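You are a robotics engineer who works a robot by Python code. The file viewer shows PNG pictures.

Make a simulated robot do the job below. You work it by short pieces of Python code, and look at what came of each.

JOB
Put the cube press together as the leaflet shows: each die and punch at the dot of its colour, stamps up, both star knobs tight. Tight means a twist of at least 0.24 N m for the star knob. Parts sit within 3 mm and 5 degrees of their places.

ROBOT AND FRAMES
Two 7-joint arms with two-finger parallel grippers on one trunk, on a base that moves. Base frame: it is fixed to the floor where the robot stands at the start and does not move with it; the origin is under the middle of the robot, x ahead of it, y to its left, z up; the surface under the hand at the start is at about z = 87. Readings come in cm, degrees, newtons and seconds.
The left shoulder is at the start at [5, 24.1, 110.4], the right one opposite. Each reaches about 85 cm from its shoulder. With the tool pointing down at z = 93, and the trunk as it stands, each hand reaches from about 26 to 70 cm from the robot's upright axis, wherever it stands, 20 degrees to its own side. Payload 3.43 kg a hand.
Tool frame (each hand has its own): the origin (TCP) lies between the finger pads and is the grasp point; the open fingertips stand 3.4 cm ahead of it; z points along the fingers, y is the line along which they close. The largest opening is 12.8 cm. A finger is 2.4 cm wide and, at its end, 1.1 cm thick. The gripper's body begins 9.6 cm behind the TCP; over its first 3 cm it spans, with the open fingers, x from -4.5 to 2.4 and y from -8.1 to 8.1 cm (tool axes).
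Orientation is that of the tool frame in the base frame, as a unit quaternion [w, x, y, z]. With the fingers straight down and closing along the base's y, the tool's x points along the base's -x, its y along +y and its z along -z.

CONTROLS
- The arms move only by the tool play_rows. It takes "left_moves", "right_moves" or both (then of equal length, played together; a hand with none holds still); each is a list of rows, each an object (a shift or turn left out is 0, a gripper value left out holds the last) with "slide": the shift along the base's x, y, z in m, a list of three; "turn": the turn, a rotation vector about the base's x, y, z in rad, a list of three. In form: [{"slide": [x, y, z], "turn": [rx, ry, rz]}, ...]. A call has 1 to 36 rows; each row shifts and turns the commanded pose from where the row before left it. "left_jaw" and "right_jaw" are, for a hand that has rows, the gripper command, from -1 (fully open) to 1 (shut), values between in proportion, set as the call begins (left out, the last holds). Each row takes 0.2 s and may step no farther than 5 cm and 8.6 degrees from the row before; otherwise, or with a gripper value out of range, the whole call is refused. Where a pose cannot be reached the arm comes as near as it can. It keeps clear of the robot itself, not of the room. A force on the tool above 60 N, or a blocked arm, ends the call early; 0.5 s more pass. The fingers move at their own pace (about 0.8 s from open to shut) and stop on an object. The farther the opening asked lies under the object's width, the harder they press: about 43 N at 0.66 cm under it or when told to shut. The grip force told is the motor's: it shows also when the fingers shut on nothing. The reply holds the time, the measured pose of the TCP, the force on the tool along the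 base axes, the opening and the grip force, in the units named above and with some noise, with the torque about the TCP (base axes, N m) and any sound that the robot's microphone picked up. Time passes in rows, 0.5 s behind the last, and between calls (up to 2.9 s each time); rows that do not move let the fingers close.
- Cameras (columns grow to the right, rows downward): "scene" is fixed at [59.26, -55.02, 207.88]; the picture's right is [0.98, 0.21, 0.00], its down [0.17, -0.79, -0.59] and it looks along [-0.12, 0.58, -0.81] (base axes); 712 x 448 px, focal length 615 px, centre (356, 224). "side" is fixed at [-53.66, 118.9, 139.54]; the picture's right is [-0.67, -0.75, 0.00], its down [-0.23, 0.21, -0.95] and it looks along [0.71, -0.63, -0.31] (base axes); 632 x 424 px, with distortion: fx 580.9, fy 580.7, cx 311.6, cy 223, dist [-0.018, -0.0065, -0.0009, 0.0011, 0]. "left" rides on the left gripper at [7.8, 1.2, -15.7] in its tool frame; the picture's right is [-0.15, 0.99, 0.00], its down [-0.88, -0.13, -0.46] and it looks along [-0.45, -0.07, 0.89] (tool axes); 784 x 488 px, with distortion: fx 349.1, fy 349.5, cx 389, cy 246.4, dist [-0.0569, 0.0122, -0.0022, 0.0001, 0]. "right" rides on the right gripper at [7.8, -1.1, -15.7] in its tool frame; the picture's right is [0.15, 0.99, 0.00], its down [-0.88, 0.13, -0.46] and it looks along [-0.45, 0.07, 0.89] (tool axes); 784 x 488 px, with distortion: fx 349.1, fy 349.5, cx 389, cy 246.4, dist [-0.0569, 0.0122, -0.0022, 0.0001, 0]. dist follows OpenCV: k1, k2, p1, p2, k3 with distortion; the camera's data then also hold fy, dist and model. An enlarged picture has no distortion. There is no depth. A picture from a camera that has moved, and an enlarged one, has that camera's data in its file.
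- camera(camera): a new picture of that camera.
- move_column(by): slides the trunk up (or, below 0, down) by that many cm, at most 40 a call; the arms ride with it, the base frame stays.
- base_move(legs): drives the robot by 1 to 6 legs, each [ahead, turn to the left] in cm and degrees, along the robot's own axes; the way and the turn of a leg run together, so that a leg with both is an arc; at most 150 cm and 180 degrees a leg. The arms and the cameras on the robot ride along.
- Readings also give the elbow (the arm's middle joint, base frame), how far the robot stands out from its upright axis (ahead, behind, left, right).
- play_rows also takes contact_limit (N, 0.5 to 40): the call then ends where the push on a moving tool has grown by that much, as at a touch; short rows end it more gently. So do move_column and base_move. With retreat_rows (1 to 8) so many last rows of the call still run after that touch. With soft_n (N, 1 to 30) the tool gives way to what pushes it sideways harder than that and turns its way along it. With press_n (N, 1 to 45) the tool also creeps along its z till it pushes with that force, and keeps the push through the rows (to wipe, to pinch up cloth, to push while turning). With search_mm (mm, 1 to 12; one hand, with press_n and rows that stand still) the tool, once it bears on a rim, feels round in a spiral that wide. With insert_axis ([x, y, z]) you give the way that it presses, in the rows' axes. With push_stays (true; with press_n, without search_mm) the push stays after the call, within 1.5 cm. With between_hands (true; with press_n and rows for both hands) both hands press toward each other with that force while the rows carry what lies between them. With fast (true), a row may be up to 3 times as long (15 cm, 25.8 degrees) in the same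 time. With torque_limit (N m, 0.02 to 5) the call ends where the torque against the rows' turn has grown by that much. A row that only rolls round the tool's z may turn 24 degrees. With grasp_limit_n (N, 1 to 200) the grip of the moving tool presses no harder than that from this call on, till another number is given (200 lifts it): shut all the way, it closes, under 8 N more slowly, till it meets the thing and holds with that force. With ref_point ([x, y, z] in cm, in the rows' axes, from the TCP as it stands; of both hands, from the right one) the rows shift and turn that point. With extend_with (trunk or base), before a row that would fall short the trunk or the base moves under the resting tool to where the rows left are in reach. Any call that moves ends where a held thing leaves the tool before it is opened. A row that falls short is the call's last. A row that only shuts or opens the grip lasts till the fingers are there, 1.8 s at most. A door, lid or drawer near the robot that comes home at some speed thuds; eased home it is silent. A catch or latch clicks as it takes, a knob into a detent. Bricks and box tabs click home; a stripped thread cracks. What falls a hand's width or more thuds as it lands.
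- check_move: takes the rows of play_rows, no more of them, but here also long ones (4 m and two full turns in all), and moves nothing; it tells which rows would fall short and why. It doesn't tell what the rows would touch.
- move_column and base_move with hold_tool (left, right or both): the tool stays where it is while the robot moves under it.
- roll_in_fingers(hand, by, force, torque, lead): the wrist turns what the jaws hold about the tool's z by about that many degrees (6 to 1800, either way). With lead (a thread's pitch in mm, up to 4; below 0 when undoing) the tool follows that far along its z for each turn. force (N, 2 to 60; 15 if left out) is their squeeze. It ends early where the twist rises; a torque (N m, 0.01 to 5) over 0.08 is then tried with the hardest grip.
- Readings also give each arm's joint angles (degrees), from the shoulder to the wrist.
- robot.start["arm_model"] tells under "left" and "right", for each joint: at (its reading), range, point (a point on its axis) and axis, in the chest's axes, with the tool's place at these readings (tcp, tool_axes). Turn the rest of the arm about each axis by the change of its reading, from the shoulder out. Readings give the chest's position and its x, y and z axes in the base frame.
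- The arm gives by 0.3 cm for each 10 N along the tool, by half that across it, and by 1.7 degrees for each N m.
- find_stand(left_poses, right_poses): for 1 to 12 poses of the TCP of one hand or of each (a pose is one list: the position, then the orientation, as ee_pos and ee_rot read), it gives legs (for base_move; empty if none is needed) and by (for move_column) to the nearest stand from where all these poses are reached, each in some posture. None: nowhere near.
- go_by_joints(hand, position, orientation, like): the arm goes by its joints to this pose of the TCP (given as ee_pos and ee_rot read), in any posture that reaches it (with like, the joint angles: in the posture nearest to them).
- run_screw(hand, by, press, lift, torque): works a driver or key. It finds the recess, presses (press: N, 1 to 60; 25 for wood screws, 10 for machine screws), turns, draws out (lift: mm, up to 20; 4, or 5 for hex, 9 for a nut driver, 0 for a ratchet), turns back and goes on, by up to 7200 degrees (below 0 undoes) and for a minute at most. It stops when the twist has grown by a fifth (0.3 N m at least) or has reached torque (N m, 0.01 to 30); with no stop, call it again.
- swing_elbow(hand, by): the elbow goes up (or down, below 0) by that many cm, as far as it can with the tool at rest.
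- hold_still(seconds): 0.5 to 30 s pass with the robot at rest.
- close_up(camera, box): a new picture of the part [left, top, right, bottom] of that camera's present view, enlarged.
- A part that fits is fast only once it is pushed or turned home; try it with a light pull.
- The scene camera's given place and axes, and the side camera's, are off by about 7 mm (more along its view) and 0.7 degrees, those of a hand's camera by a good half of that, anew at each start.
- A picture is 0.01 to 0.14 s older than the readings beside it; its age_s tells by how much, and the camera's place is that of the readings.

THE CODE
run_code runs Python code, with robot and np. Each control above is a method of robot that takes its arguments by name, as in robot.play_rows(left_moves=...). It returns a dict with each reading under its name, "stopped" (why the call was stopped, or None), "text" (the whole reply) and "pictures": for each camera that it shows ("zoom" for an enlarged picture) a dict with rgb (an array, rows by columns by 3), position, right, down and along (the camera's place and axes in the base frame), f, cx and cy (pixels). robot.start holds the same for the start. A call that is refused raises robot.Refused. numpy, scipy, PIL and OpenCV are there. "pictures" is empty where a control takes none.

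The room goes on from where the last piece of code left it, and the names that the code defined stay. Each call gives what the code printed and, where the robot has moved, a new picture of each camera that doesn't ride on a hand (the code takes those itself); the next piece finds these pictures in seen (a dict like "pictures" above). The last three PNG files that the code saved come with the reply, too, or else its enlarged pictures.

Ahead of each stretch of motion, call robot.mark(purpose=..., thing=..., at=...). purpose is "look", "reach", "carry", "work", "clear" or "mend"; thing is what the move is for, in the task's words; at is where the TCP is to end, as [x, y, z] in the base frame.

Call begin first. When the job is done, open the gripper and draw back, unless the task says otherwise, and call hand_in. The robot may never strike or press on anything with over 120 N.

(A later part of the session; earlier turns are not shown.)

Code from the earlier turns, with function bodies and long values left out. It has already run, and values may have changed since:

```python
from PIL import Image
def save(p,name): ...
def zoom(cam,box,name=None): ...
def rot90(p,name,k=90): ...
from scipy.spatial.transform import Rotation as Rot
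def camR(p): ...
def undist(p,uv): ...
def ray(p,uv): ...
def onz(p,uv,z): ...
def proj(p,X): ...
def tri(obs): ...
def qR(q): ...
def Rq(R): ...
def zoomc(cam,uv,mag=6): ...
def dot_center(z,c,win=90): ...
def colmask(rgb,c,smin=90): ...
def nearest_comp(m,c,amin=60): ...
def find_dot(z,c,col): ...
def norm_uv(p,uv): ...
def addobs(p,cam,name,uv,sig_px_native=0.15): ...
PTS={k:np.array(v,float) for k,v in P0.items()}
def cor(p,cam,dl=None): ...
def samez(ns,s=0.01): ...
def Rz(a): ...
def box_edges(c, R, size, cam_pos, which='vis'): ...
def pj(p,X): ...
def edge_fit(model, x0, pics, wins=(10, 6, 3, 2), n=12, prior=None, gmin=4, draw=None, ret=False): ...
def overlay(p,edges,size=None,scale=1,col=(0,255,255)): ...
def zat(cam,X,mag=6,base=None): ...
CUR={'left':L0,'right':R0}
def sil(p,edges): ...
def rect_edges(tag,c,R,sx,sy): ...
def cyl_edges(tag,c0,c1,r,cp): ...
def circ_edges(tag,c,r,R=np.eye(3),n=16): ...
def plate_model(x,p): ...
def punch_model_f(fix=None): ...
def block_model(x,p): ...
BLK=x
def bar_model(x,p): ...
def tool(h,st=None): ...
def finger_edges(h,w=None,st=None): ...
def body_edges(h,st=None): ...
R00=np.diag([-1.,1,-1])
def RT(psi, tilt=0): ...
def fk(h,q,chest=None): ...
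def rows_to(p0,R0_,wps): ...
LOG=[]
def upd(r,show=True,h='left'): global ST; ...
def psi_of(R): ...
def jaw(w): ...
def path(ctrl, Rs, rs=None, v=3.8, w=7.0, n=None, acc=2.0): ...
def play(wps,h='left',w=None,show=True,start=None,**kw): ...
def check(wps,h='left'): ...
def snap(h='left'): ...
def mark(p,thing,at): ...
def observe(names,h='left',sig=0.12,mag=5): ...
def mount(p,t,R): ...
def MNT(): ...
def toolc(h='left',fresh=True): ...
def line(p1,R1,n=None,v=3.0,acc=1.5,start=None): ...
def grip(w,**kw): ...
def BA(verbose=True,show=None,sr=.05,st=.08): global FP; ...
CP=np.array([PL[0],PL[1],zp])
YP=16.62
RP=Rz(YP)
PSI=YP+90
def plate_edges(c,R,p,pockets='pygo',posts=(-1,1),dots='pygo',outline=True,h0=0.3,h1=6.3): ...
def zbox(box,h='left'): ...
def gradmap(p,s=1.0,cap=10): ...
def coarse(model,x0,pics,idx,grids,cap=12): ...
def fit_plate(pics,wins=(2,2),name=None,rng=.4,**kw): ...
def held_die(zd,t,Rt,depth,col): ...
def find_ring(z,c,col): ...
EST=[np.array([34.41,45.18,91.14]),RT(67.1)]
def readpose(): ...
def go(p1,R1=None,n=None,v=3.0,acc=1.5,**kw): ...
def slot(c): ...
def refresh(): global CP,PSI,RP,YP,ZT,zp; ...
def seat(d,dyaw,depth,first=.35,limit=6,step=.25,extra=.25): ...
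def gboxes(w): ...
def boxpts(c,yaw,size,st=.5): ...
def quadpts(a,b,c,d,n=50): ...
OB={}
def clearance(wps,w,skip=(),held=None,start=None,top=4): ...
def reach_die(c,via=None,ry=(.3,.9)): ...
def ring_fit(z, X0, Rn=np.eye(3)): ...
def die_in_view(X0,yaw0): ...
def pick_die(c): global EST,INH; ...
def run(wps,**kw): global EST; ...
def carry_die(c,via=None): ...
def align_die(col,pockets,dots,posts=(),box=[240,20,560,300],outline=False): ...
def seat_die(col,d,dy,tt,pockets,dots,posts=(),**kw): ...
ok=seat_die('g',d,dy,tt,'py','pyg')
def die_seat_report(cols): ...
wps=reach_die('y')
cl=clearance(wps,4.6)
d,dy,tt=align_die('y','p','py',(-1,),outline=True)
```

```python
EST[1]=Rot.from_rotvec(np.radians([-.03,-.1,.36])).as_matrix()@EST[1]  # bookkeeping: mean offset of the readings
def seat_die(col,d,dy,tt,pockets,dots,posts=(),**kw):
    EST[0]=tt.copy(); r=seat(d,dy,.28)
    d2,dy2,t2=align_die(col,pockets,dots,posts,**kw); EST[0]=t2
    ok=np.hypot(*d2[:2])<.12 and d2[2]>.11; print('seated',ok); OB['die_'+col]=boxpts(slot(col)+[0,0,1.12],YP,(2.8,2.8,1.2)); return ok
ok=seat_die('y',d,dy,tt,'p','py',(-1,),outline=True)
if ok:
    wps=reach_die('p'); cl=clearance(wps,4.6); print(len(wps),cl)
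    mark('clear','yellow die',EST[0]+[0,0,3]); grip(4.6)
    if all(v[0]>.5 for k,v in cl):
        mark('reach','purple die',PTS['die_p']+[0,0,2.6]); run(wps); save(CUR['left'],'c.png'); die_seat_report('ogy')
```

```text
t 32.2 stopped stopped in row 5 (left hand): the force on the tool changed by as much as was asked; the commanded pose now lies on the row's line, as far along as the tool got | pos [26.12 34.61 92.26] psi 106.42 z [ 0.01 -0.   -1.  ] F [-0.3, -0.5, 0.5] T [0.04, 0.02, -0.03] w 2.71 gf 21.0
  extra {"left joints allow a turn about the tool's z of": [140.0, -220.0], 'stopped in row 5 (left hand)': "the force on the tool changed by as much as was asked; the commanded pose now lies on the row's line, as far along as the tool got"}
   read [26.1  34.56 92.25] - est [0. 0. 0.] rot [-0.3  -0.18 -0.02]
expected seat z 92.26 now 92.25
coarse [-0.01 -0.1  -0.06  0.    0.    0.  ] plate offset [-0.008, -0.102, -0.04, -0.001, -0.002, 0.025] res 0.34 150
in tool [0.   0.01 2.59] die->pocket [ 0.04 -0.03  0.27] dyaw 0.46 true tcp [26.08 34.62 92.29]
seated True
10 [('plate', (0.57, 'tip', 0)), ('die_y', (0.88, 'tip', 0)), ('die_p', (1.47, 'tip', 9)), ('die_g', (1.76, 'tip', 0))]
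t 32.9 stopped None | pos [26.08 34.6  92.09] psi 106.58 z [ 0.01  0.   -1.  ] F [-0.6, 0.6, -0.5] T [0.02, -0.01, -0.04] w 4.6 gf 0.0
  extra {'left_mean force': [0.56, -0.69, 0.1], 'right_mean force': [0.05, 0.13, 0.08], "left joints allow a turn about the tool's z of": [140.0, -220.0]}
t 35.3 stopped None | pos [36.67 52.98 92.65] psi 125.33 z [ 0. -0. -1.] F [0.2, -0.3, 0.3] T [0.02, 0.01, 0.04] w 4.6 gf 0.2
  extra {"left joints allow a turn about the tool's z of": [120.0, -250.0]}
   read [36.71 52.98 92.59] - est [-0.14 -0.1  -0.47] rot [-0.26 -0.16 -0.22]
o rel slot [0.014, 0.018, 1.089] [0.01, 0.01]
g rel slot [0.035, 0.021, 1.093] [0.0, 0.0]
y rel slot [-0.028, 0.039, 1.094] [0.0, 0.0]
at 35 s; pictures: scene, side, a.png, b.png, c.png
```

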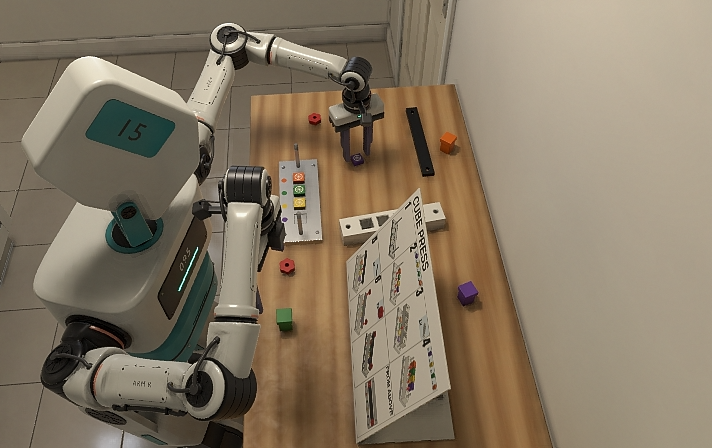

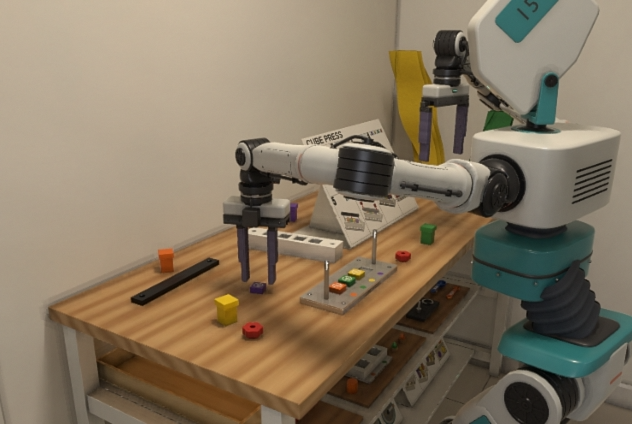

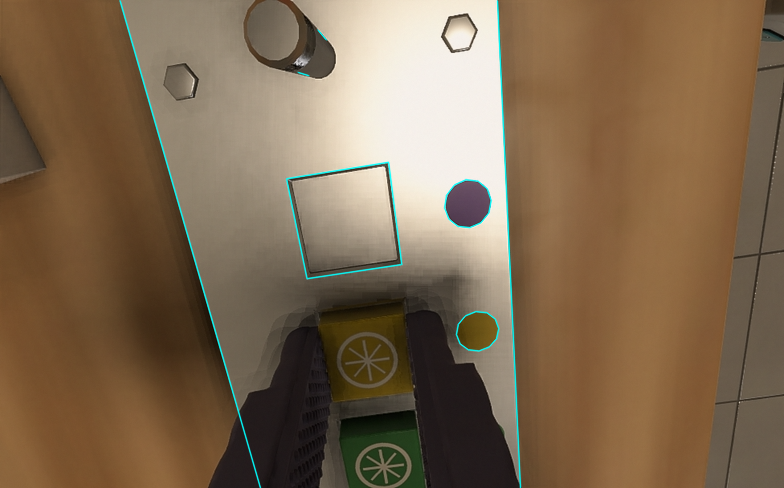

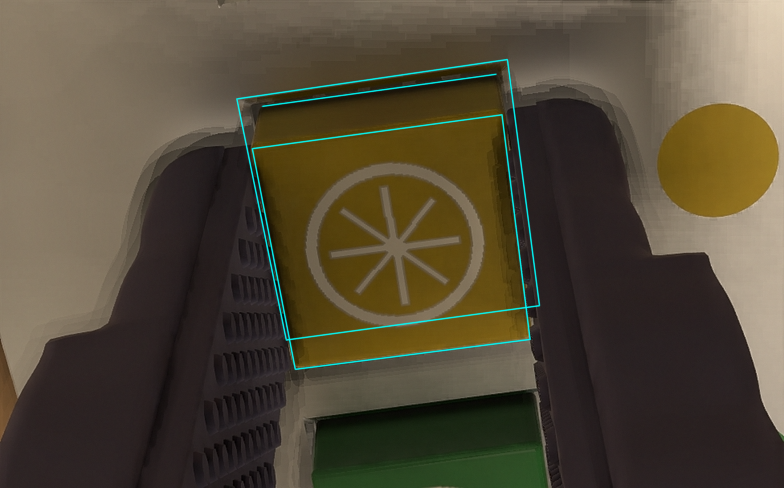

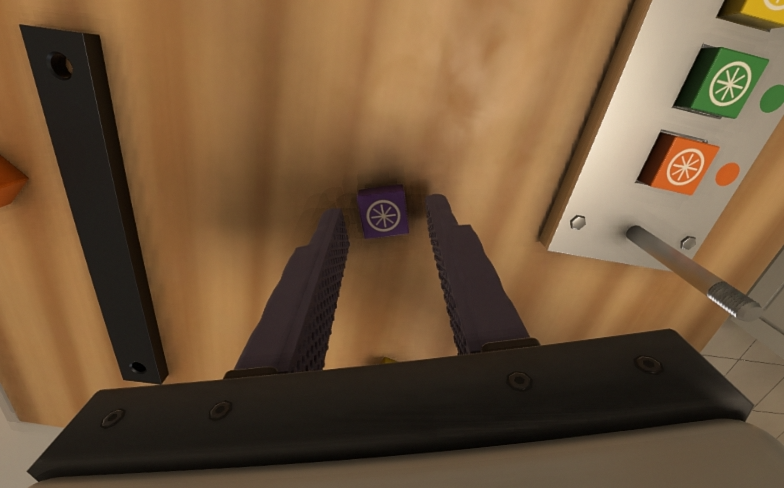

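```python
snap(); observe(['die_p','dot_o']); BA(show=['left','die_p']); refresh()
EST[0]=readpose()[0]
pick_die('p')
carry_die('p'); d,dy,tt=align_die('p','','p',(-1,),outline=True)
```

```text
die_p pred [393.36 247.73] seen [391.64 242.32] err cm [ 0.05 -0.05  0.  ]
dot_o pred [510.33 250.14] seen [500.29 247.19] err cm [0.14 0.03 0.  ]
left [-0.09  0.16  0.1 ] [ 0.03 -0.26  0.51] sd [0.13 0.07 0.08] [0.03 0.08 0.09]
die_p [36.86 53.08 88.43] [0.04 0.06 0.11]
FP [1.15 0.09 3.31] pitch 4.199 rms 0.38 []
CP [25.53 36.58 88.54] yaw 16.56
die seen [36.86 53.11 88.3 ] yaw 34.50 rel tcp [ 0.12  0.12 -4.22] | by est [ 0.15  0.1  -4.16]
t 36.3 stopped None | pos [36.72 53.33 91.21] psi 124.97 z [ 0. -0. -1.] F [-0.2, 0.2, 0.4] T [0.0, 0.02, 0.03] w 4.6 gf 0.1
  extra {"left joints allow a turn about the tool's z of": [120.0, -250.0]}
   read [36.81 53.34 91.22] - est [-0.02  0.24  0.23] rot [-0.12 -0.16  0.18]
t 37.9 stopped None | pos [36.9  53.18 91.26] psi 124.97 z [ 0. -0. -1.] F [0.1, -0.3, -0.1] T [-0.01, 0.04, -0.03] w 2.7 gf 16.9
  extra {'left_mean force': [0.02, 0.04, -0.04], 'right_mean force': [0.18, -0.03, -0.08], "left joints allow a turn about the tool's z of": [120.0, -250.0]}
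in hand [0.08 0.01 2.82] yaw diff 0.04
11 [('plate', (0.64, 'held', 10)), ('die_y', (1.39, 'held', 10)), ('post-1', (2.5, 'held', 10)), ('block', (3.64, 'held', 7))]
t 40.5 stopped None | pos [27.77 30.68 93.92] psi 106.67 z [-0. -0. -1.] F [-0.9, 0.0, -0.8] T [0.02, -0.02, 0.01] w 2.7 gf 16.8
  extra {"left joints allow a turn about the tool's z of": [150.0, -210.0]}
   read [27.8  30.76 93.94] - est [0.48 0.14 0.48] rot [-0.07  0.17  0.06]
coarse [0.23 0.14 0.12 0.   0.   0.  ] plate offset [0.209, 0.145, 0.044, -0.0, -0.001, 0.028] res 0.25 72
in tool [0.08 0.01 2.8 ] die->pocket [-0.29 -0.07 -1.18] dyaw -0.00 true tcp [27.61 30.7  93.92]
at 41 s; pictures: scene, side, c.png, a.png, b.png
```

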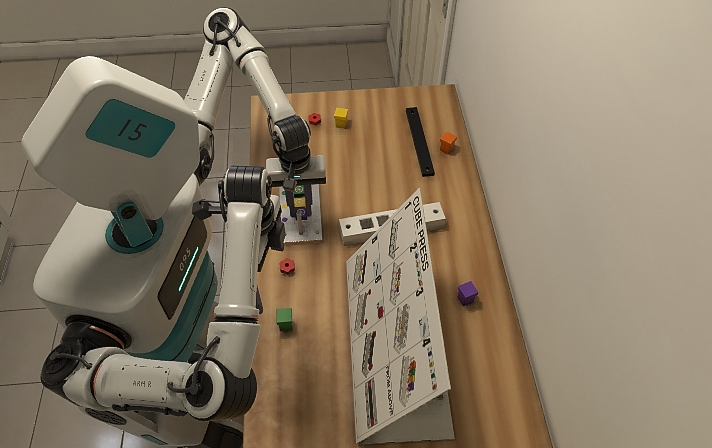

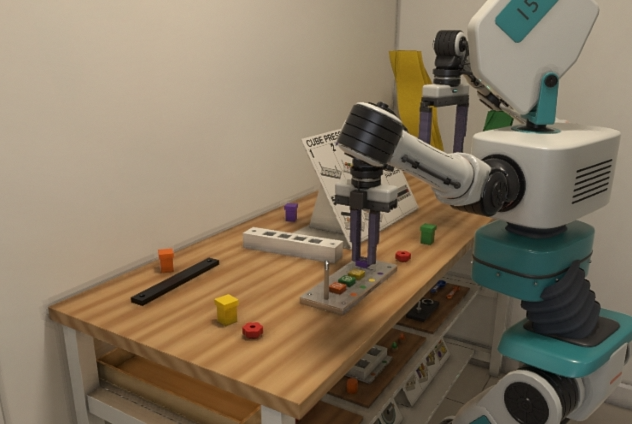

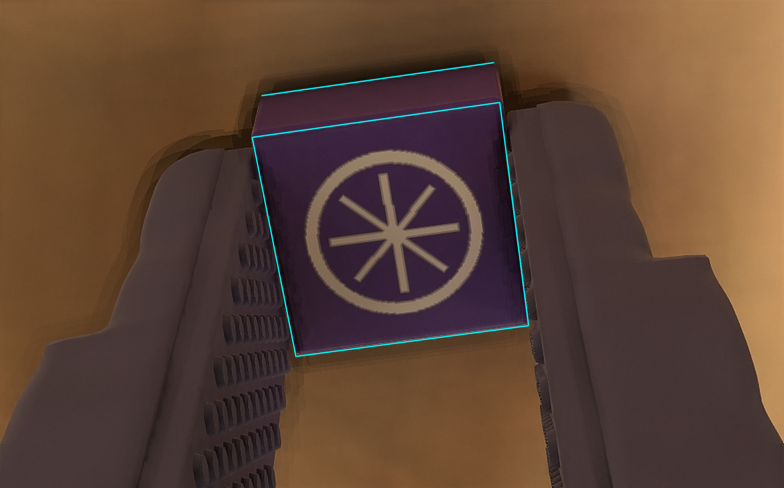

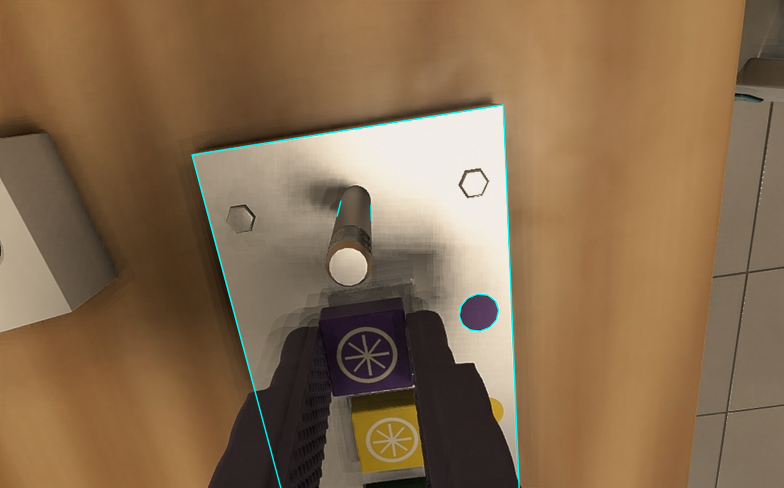

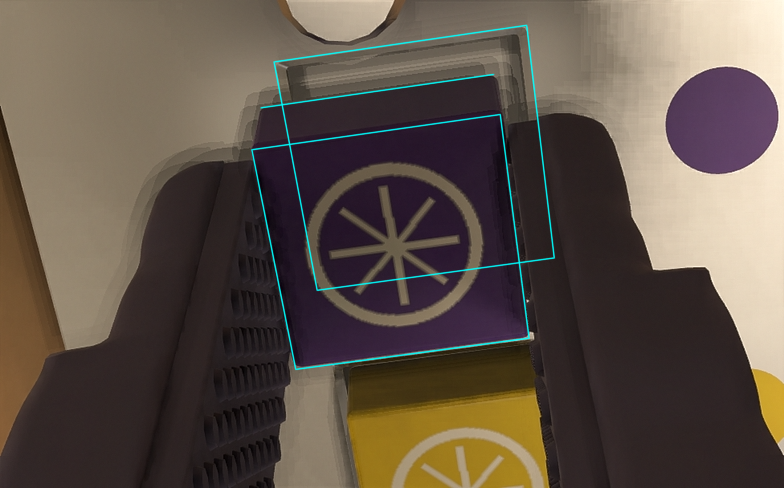

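```python
for r in LOG[-8:]: print(r['time_s'],r['left_ee_pos'],r['chest position'],r['trunk travel left (down, up)'],r['left_joint angles'])
EST[0]=tt.copy(); go(tt+d+[0,0,.45],n=2)
d,dy,tt=align_die('p','','p',(-1,),outline=True)
if np.hypot(*d[:2])<.2:
    EST[0]=tt.copy(); r=seat(d,dy,.28,first=.2)
    d2,dy2,t2=align_die('p','','p',(-1,),outline=True); EST[0]=t2
```

```text
27.0 [42.99, 67.92, 91.09] [-0.03, 0.01, 110.37] [-27.6, 12.5] [-52.2, 119.4, 18.9, 43.2, -50.4, 80.1, -74.8]
30.4 [26.41, 34.51, 93.18] [-0.11, 0.04, 110.57] [-27.6, 12.5] [20.5, 110.9, -13.3, 140.2, -70.8, 80.2, -30.4]
32.2 [26.12, 34.61, 92.26] [-0.12, 0.04, 110.56] [-27.6, 12.5] [21.4, 111.0, -16.4, 141.1, -72.7, 78.4, -31.0]
32.9 [26.08, 34.6, 92.09] [-0.12, 0.04, 110.57] [-27.6, 12.5] [21.4, 111.2, -16.4, 141.4, -72.9, 78.5, -30.8]
35.3 [36.67, 52.98, 92.65] [-0.12, 0.05, 110.57] [-27.6, 12.5] [2.2, 104.9, -5.5, 97.4, -75.4, 84.8, -48.8]
36.3 [36.72, 53.33, 91.21] [-0.13, 0.04, 110.57] [-27.6, 12.5] [1.2, 103.8, -6.0, 97.1, -76.7, 83.5, -49.5]
37.9 [36.9, 53.18, 91.26] [-0.12, 0.04, 110.57] [-27.6, 12.5] [1.0, 103.9, -5.9, 97.2, -76.7, 83.5, -49.4]
40.5 [27.77, 30.68, 93.92] [-0.11, 0.04, 110.57] [-27.6, 12.5] [-2.3, 115.1, 11.0, 139.9, -67.1, 76.3, -23.2]
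t 41.2 stopped None | pos [27.41 30.63 93.11] psi 106.67 z [-0. -0. -1.] F [0.0, 0.1, -0.2] T [-0.01, -0.01, 0.03] w 2.7 gf 16.8
  extra {"left joints allow a turn about the tool's z of": [150.0, -210.0]}
   read [27.35 30.68 93.13] - est [ 0.03  0.05 -0.06] rot [-0.11  0.06  0.08]
coarse [-0.01  0.02  0.    0.    0.    0.2 ] plate offset [0.008, 0.045, -0.037, 0.0, -0.001, 0.036] res 0.24 73
in tool [0.08 0.01 2.82] die->pocket [ 0.03 -0.06 -0.44] dyaw -0.43 true tcp [27.29 30.69 93.2 ]
t 42.8 stopped stopped in row 4 (left hand): the force on the tool changed by as much as was asked; the commanded pose now lies on the row's line, as far along as the tool got | pos [27.23 30.66 92.68] psi 106.26 z [-0.  0. -1.] F [0.2, 0.3, 0.1] T [-0.01, -0.02, -0.03] w 2.7 gf 16.6
  extra {"left joints allow a turn about the tool's z of": [150.0, -210.0], 'stopped in row 4 (left hand)': "the force on the tool changed by as much as was asked; the commanded pose now lies on the row's line, as far along as the tool got"}
   read [27.28 30.72 92.61] - est [0. 0. 0.] rot [-0.1   0.09  0.01]
expected seat z 92.48 now 92.61
coarse [0.08 0.08 0.   0.   0.   0.  ] plate offset [0.081, 0.103, -0.1, -0.0, -0.001, -0.001] res 0.28 72
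in tool [0.07 0.01 2.83] die->pocket [ 0.08 -0.04  0.14] dyaw 0.18 true tcp [27.24 30.67 92.63]
at 43 s; pictures: scene, side, a.png, b.png
```

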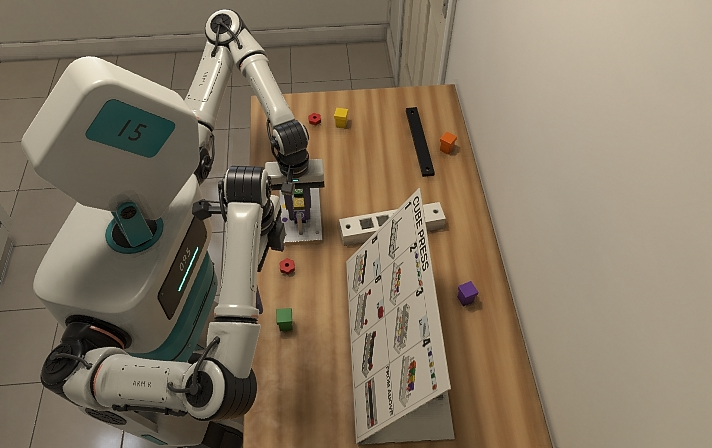

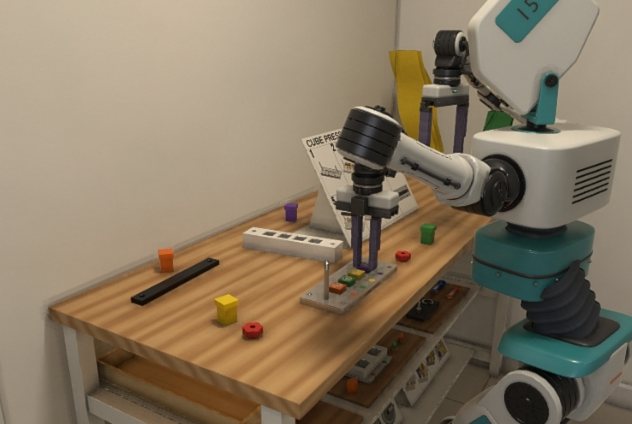

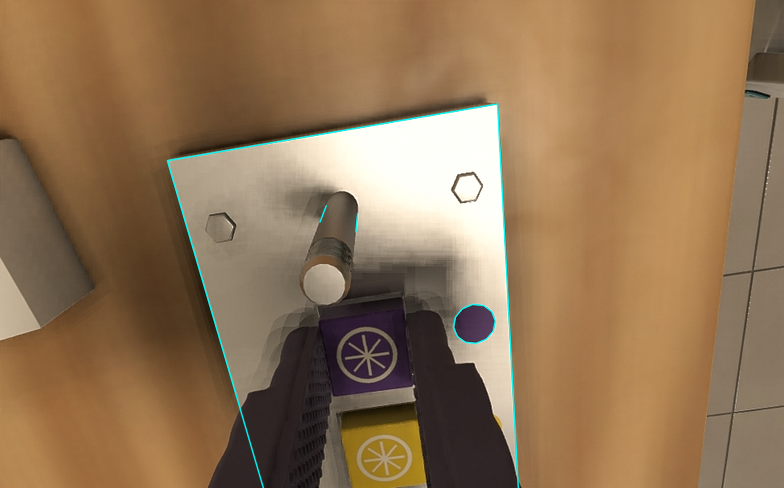

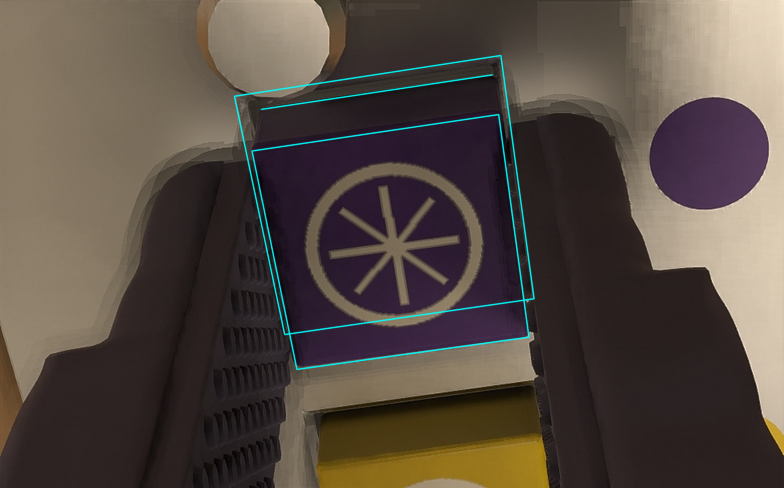

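```python
t=EST[0].copy(); p1=t+[.07,-.03,-.08]
run([(p1,EST[1]),(p1-[0,0,.12],EST[1]),(p1-[0,0,.24],EST[1])],contact_limit=6)
d2,dy2,t2=align_die('p','','p',(-1,),outline=True); EST[0]=t2
mark('clear','purple die',EST[0]+[0,0,3]); grip(7.4)
d2,dy2,t2=align_die('p','','',(-1,),outline=True); die_seat_report('p')
OB['die_p']=boxpts(slot('p')+[0,0,1.12],YP,(2.8,2.8,1.2))
```

```text
t 44.0 stopped stopped in row 3 (left hand): the force on the tool changed by as much as was asked; the commanded pose now lies on the row's line, as far along as the tool got | pos [27.24 30.66 92.44] psi 106.26 z [-0.  0. -1.] F [0.6, 0.6, 0.1] T [0.0, -0.04, 0.0] w 2.7 gf 16.4
  extra {"left joints allow a turn about the tool's z of": [150.0, -210.0], 'stopped in row 3 (left hand)': "the force on the tool changed by as much as was asked; the commanded pose now lies on the row's line, as far along as the tool got"}
   read [27.33 30.65 92.38] - est [0. 0. 0.] rot [-0.05  0.04  0.05]
coarse [ 0.11  0.05 -0.18  0.    0.    0.2 ] plate offset [0.132, 0.029, -0.197, -0.0, -0.003, 0.023] res 0.25 72
in tool [0.08 0.01 2.82] die->pocket [0.02 0.03 0.25] dyaw 0.32 true tcp [27.3  30.6  92.51]
t 45.2 stopped None | pos [27.22 30.66 92.43] psi 106.26 z [-0.  0. -1.] F [0.1, -0.3, -0.1] T [0.01, 0.01, -0.02] w 7.36 gf 0.1
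  extra {'left_mean force': [0.36, 0.07, 0.13], 'right_mean force': [0.2, 0.14, -0.03], "left joints allow a turn about the tool's z of": [150.0, -210.0]}
coarse [ 0.2   0.08 -0.24  0.    0.   -0.2 ] plate offset [0.153, 0.04, -0.186, 0.0, -0.002, -0.033] res 0.18 32
in tool [ 0.08 -0.    2.83] die->pocket [0.04 0.03 0.27] dyaw -0.31 true tcp [27.26 30.59 92.5 ]
p seen by 1 [[-0.087, 0.136, 1.15]]
at 45 s; pictures: scene, side, a.png, b.png
```

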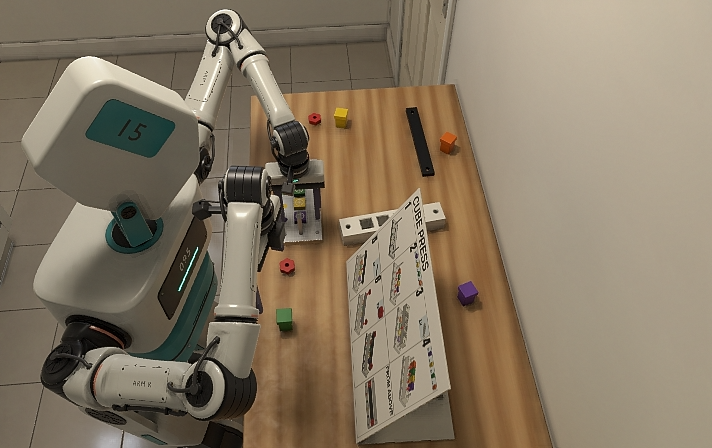

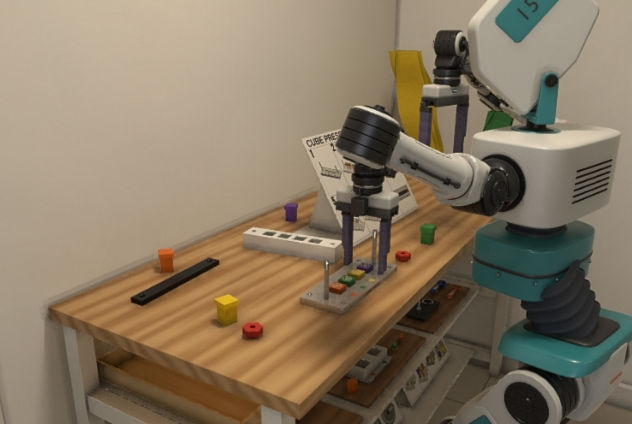

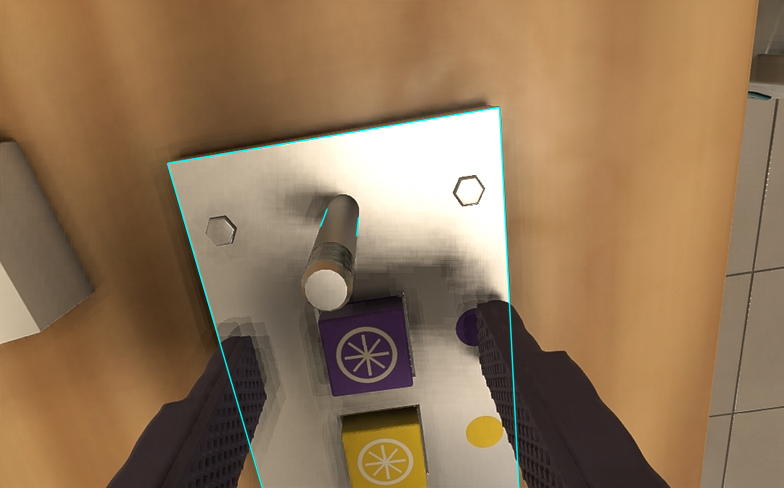

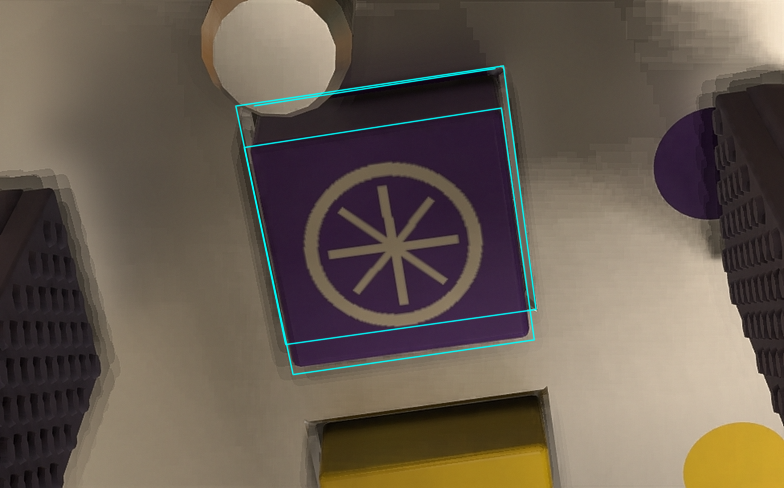

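```python
def fz(cam,box): raw=zoom(cam,box); z=cor(raw,cam); z['raw']=raw; return z
def block_model(x,p):
    cx,cy,zt,yaw,sx,sy,sz=x; R=Rz(yaw); c=np.array([cx,cy,zt])
    return box_edges(c,R,(sx,sy,sz),p['position'])
zC=fz('side',[230,190,360,275]); zD=fz('scene',[330,180,460,262])
x0=np.r_[BLK[:3]+[.11,.08,-.44],BLK[3],5.17,24.92,3.8]
x0=coarse(block_model,x0,[zC,zD],(0,1,2),[np.arange(-.2,.21,.04)]*3)
x,e,n=edge_fit(block_model,x0,[zC,zD],wins=(3,2),gmin=2); print('block',x,e,n); B2=x
X=B2[:3]; hov=np.array([X[0],X[1],X[2]+3.4+1.8]); t=EST[0]
wps=path([t,t+[0,0,5],t+RP@[5,.5,7],hov+[-6,1,3.5],hov+[0,0,2],hov],[EST[1],RT(B2[3]+90)],[.25,.88]); cl=clearance(wps,7.4,top=6); print(len(wps),cl); print(check(wps))
print(clearance([(hov-[0,0,4.7],wps[-1][1])],7.4,start=wps[-1]))
```

```text
block [ 49.55  33.14  90.99 -66.15   5.19  24.94   3.95] 0.1993589210885952 200
17 [('plate', (0.81, 'tip', 0)), ('block', (2.14, 'tip', 16)), ('leaf', (2.27, 'body', 16)), ('die_p', (2.28, 'tip', 0)), ('die_y', (2.74, 'tip', 0)), ('post-1', (3.19, 'tip', 2))]
every row is in reach
[('block', (0.98, 'tip', 0)), ('leaf', (2.24, 'body', 0)), ('bar', (14.09, 'finger', 0)), ('post-1', (14.28, 'cam', 0))]
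at 45 s; pictures: scene, side, 285_zoom.png, 286_zoom.png
```

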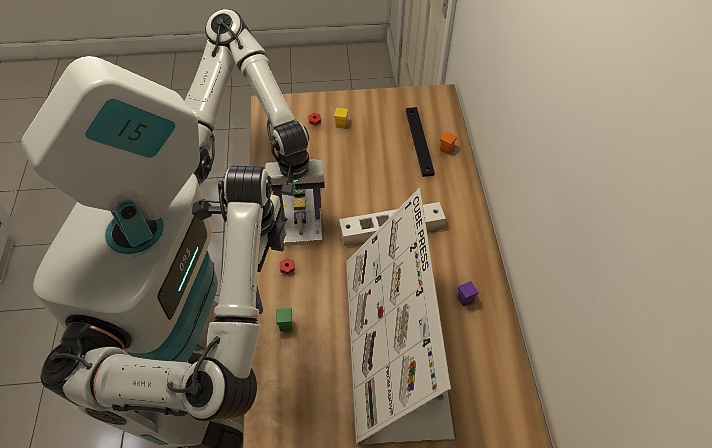

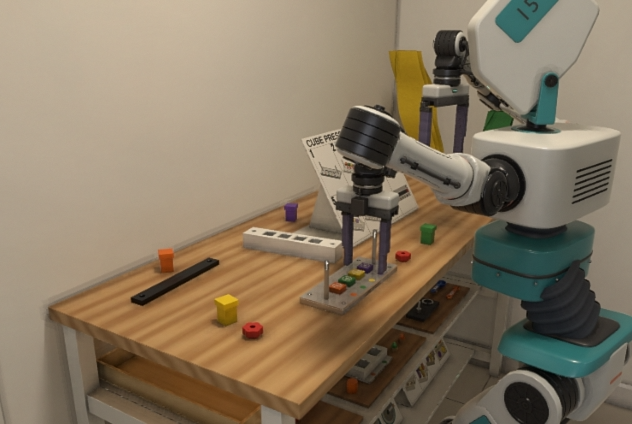

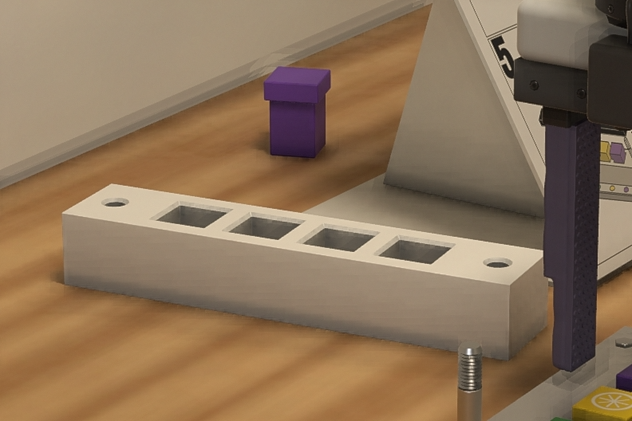

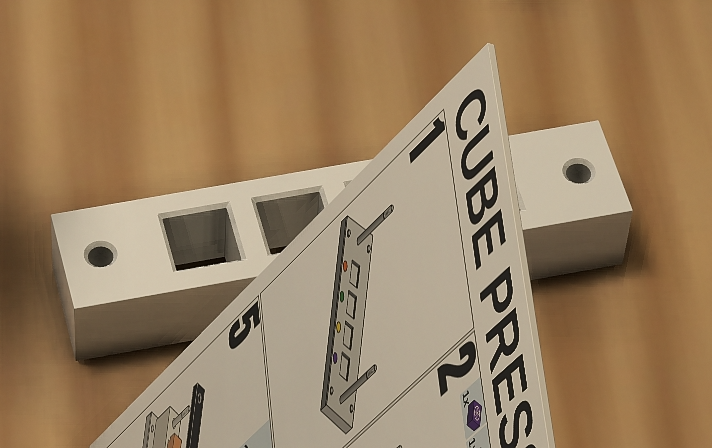

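```python
mark('reach','mould block',hov-[0,0,4.7]); run(wps)
save(CUR['left'],'a.png'); die_seat_report('ogyp')
t,Rt=toolc(fresh=False)
def block_edges(c,R,p,holes=(-1,1),sq=(0,1,2,3),body=True,size=(5.18,24.96,3.98)):
    E=box_edges(c,R,size,p['position']) if body else []
    for i in sq: E+=rect_edges('pk%d'%i,c+R@[0,(i-1.5)*4.2,0],R,3.24,3.24)+rect_edges('pi%d'%i,c+R@[0,(i-1.5)*4.2,-.18],R,2.88,2.88)
    for s in holes: E+=circ_edges('h%d'%s,c+R@[0,s*10.8,0],.74,R,10)
    return E
z=zbox([240,0,560,330]); Image.fromarray(overlay(z,block_edges(B2[:3],Rz(B2[3]),z),scale=1.5)).save('b.png')
save(zat('scene',t+[0,-4,12],4),'c.png')
```

```text
t 49.1 stopped None | pos [49.26 33.11 96.03] psi 23.90 z [ 0.  0. -1.] F [-0.8, -0.6, 0.8] T [-0.03, 0.03, 0.04] w 7.36 gf 0.0
  extra {"left joints allow a turn about the tool's z of": [40.0, -310.0]}
   read [49.23 33.09 96.  ] - est [-0.32 -0.04 -0.2 ] rot [ 0.08 -0.15  0.01]
o rel slot [0.013, 0.018, 1.089] [0.0, 0.0]
g rel slot [0.036, 0.013, 1.096] [0.0, 0.0]
y rel slot [-0.024, 0.037, 1.094] [0.0, 0.0]
p seen by 1 [[-0.084, 0.119, 1.15]]
at 49 s; pictures: scene, side, a.png, b.png, c.png
```

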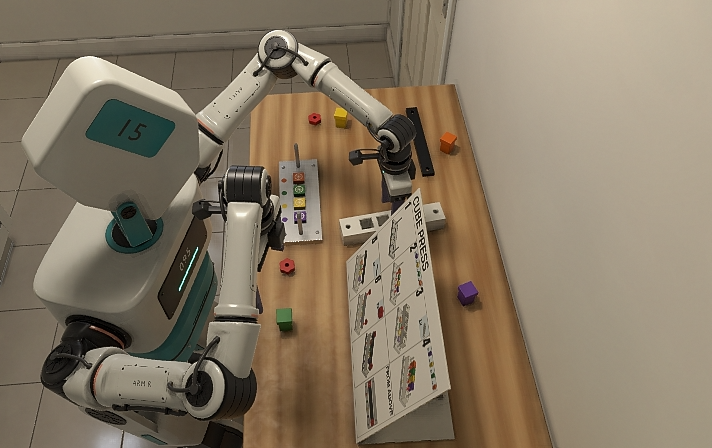

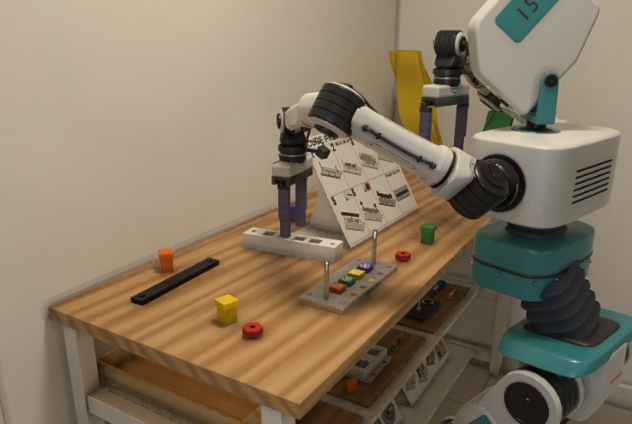

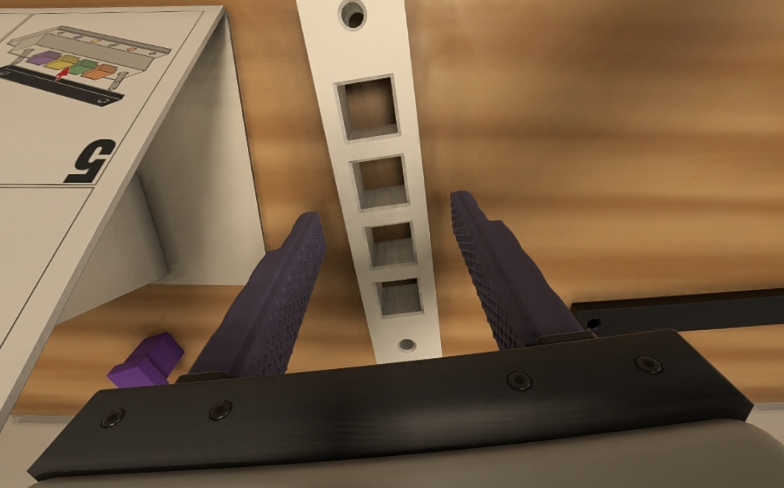

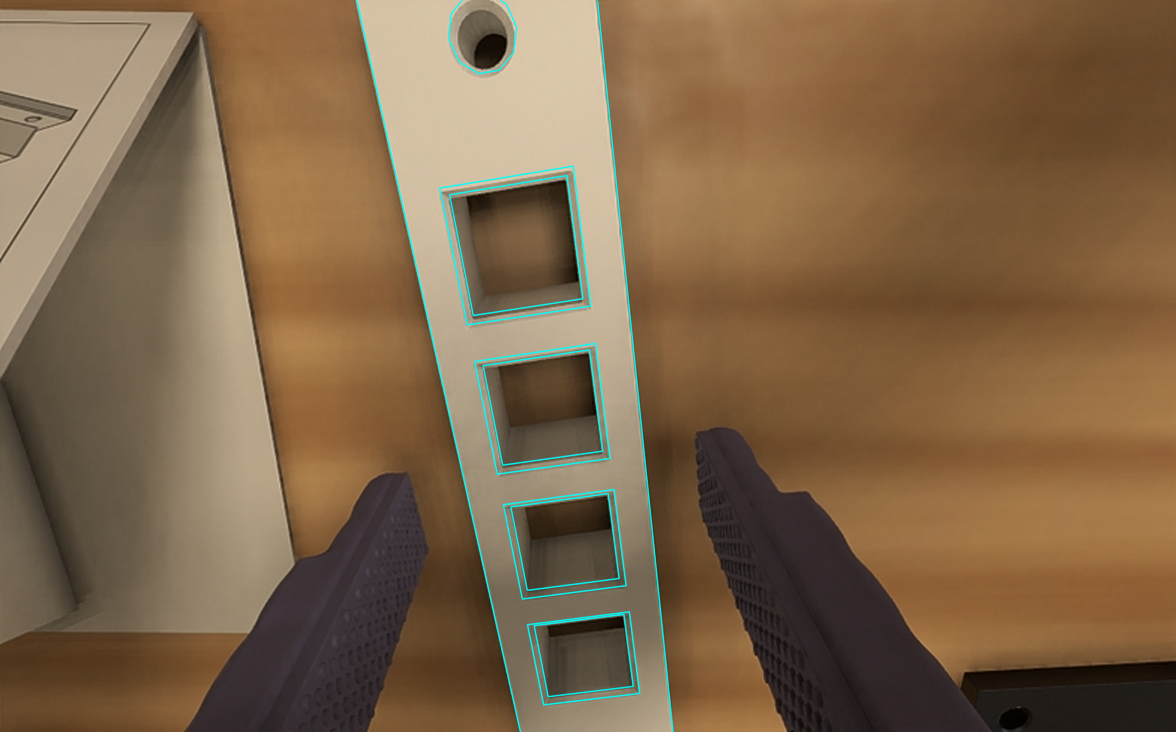

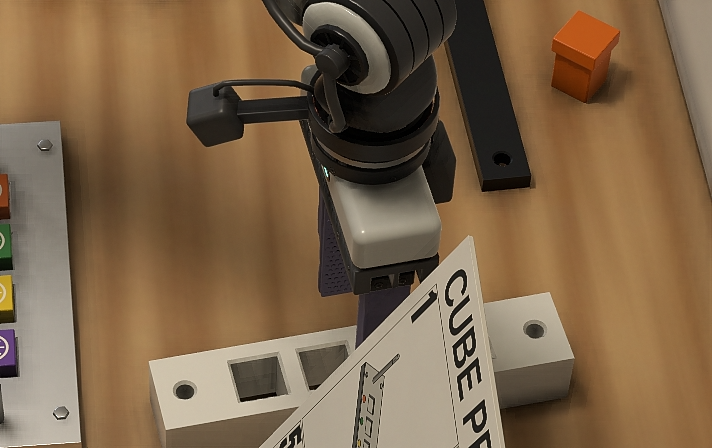

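```python
EST[0]=readpose()[0]
go([B2[0],B2[1],91.5],n=4)
grip(0,grasp_limit_n=40)
t,Rt=toolc(); z=zbox([220,0,580,340])
def fit_block(pics,c0,R0_,name=None,rng=.3,wins=(2,2),free_tilt=False,**kw):
    T=lambda x:(c0+x[:3],Rot.from_rotvec(np.radians(x[3:6])).as_matrix()@R0_)
    model=lambda x,p:block_edges(*T(x),p,**kw); g=np.arange(-rng,rng+.01,.04)
    x0=coarse(model,np.zeros(6),pics,(0,1,2,5),(g,g,g,(-.6,-.3,0,.3,.6)),cap=6)
    x,e,n=edge_fit(model,x0,pics,wins=wins,gmin=2,prior=lambda x:np.r_[x[:3]/.3,x[3:5]/(1 if free_tilt else .05),x[5]/1])
    print('block offset',np.round(x,3).tolist(),'res %.2f'%e,n)
    if name: Image.fromarray(np.vstack([overlay(p,model(x,p))[:,:min(q['rgb'].shape[1] for q in pics)] for p in pics])).save(name)
    return T(x)
cb,Rb=fit_block([z],B2[:3],Rz(B2[3]),'a.png',holes=())
BIN=(Rt.T@(cb-t),Rt.T@Rb); print('in hand',BIN[0],np.degrees(Rot.from_matrix(Rb@(Rt@R00.T@Rz(-90)).T).as_rotvec()))
```

```text
t 50.3 stopped None | pos [49.88 33.13 91.71] psi 23.90 z [ 0.01  0.   -1.  ] F [0.6, -1.4, -0.1] T [0.0, -0.01, -0.04] w 7.36 gf 0.1
  extra {"left joints allow a turn about the tool's z of": [50.0, -310.0]}
   read [49.89 33.19 91.63] - est [0.34 0.05 0.13] rot [ 0.16 -0.23  0.08]
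t 51.5 stopped None | pos [49.87 33.17 91.7 ] psi 23.90 z [ 0.  0. -1.] F [-0.2, -0.5, -0.4] T [0.17, -0.12, 0.02] w 5.18 gf 42.5
  extra {'left_mean force': [-0.44, 0.17, 0.04], 'right_mean force': [-0.15, 0.06, 0.11], "left joints allow a turn about the tool's z of": [50.0, -310.0]}
block offset [0.048, -0.033, -0.097, -0.012, 0.032, 0.126] res 0.29 365
in hand [ 0.24 -0.    0.52] [-0.08 -0.24  0.05]
at 52 s; pictures: scene, side, a.png
```

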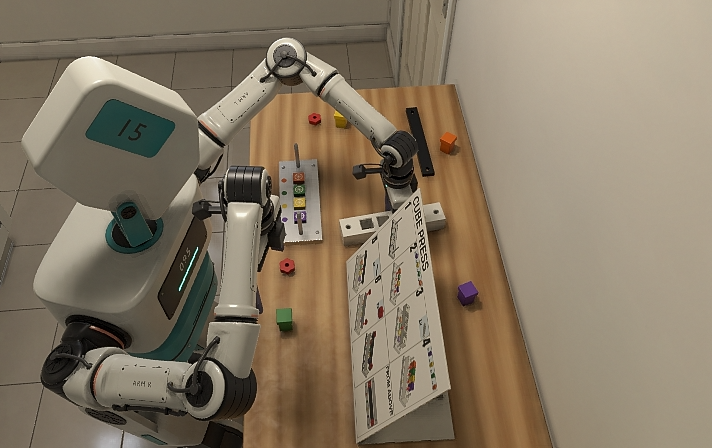

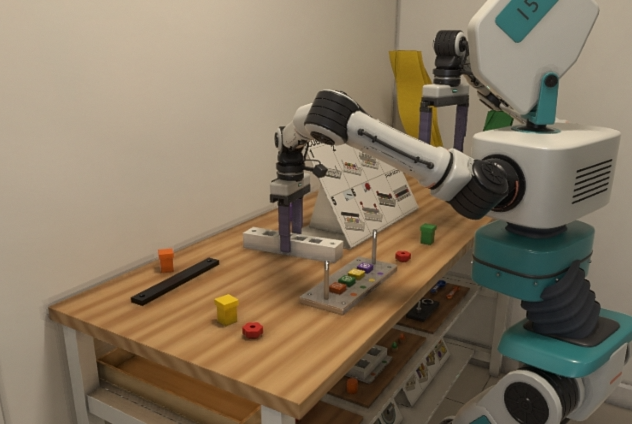

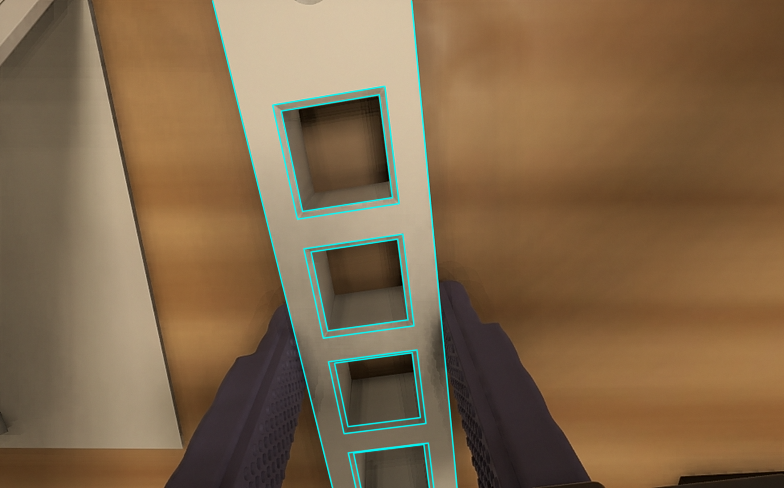

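```python
EST[0]=np.array([49.8,33.2,91.6])
Rg=RP@BIN[1].T
if (Rg@RT(PSI).T).trace()<0: Rg=RP@Rz(180)@BIN[1].T
print(psi_of(Rg),Rg[:,2])
tgt=CP+[0,0,8.08+.9+4.0]-Rg@BIN[0]; t=EST[0]
wps=path([t,t+[0,0,4],[45.5,38,102.5],[34,40,105.5],tgt+[0,0,3],tgt],[EST[1],Rg],[.3,.86],v=3.2,w=6.5)
held=(BIN[0]+[0,0,2],[12.5,2.6,2],'held'); cl=clearance(wps,5.2,skip=['block'],held=held,top=6); print(len(wps),cl,check(wps))
if all(v[0]>.7 for k,v in cl):
    mark('carry','mould block',tgt-[0,0,9]); run(wps); save(CUR['left'],'a.png')
    save(fz('side',[280,190,430,290]),'b.png'); save(fz('scene',[230,120,390,250]),'c.png')
```

```text
106.51579474198829 [-0. -0. -1.]
20 [('post1', (0.78, 'held', 19)), ('post-1', (0.86, 'held', 19)), ('leaf', (2.25, 'body', 0)), ('plate', (4.24, 'held', 1)), ('die_p', (7.67, 'held', 2)), ('die_o', (7.77, 'held', 19))] every row is in reach
t 55.9 stopped None | pos [ 25.59  36.89 102.19] psi 106.58 z [-0. -0. -1.] F [0.1, -0.9, -3.6] T [-0.01, 0.03, -0.01] w 5.18 gf 42.9
  extra {"left joints allow a turn about the tool's z of": [140.0, -230.0]}
   read [ 25.59  36.88 102.15] - est [0.13 0.06 0.11] rot [-0.09 -0.12 -0.  ]
at 56 s; pictures: scene, side, a.png, b.png, c.png
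```

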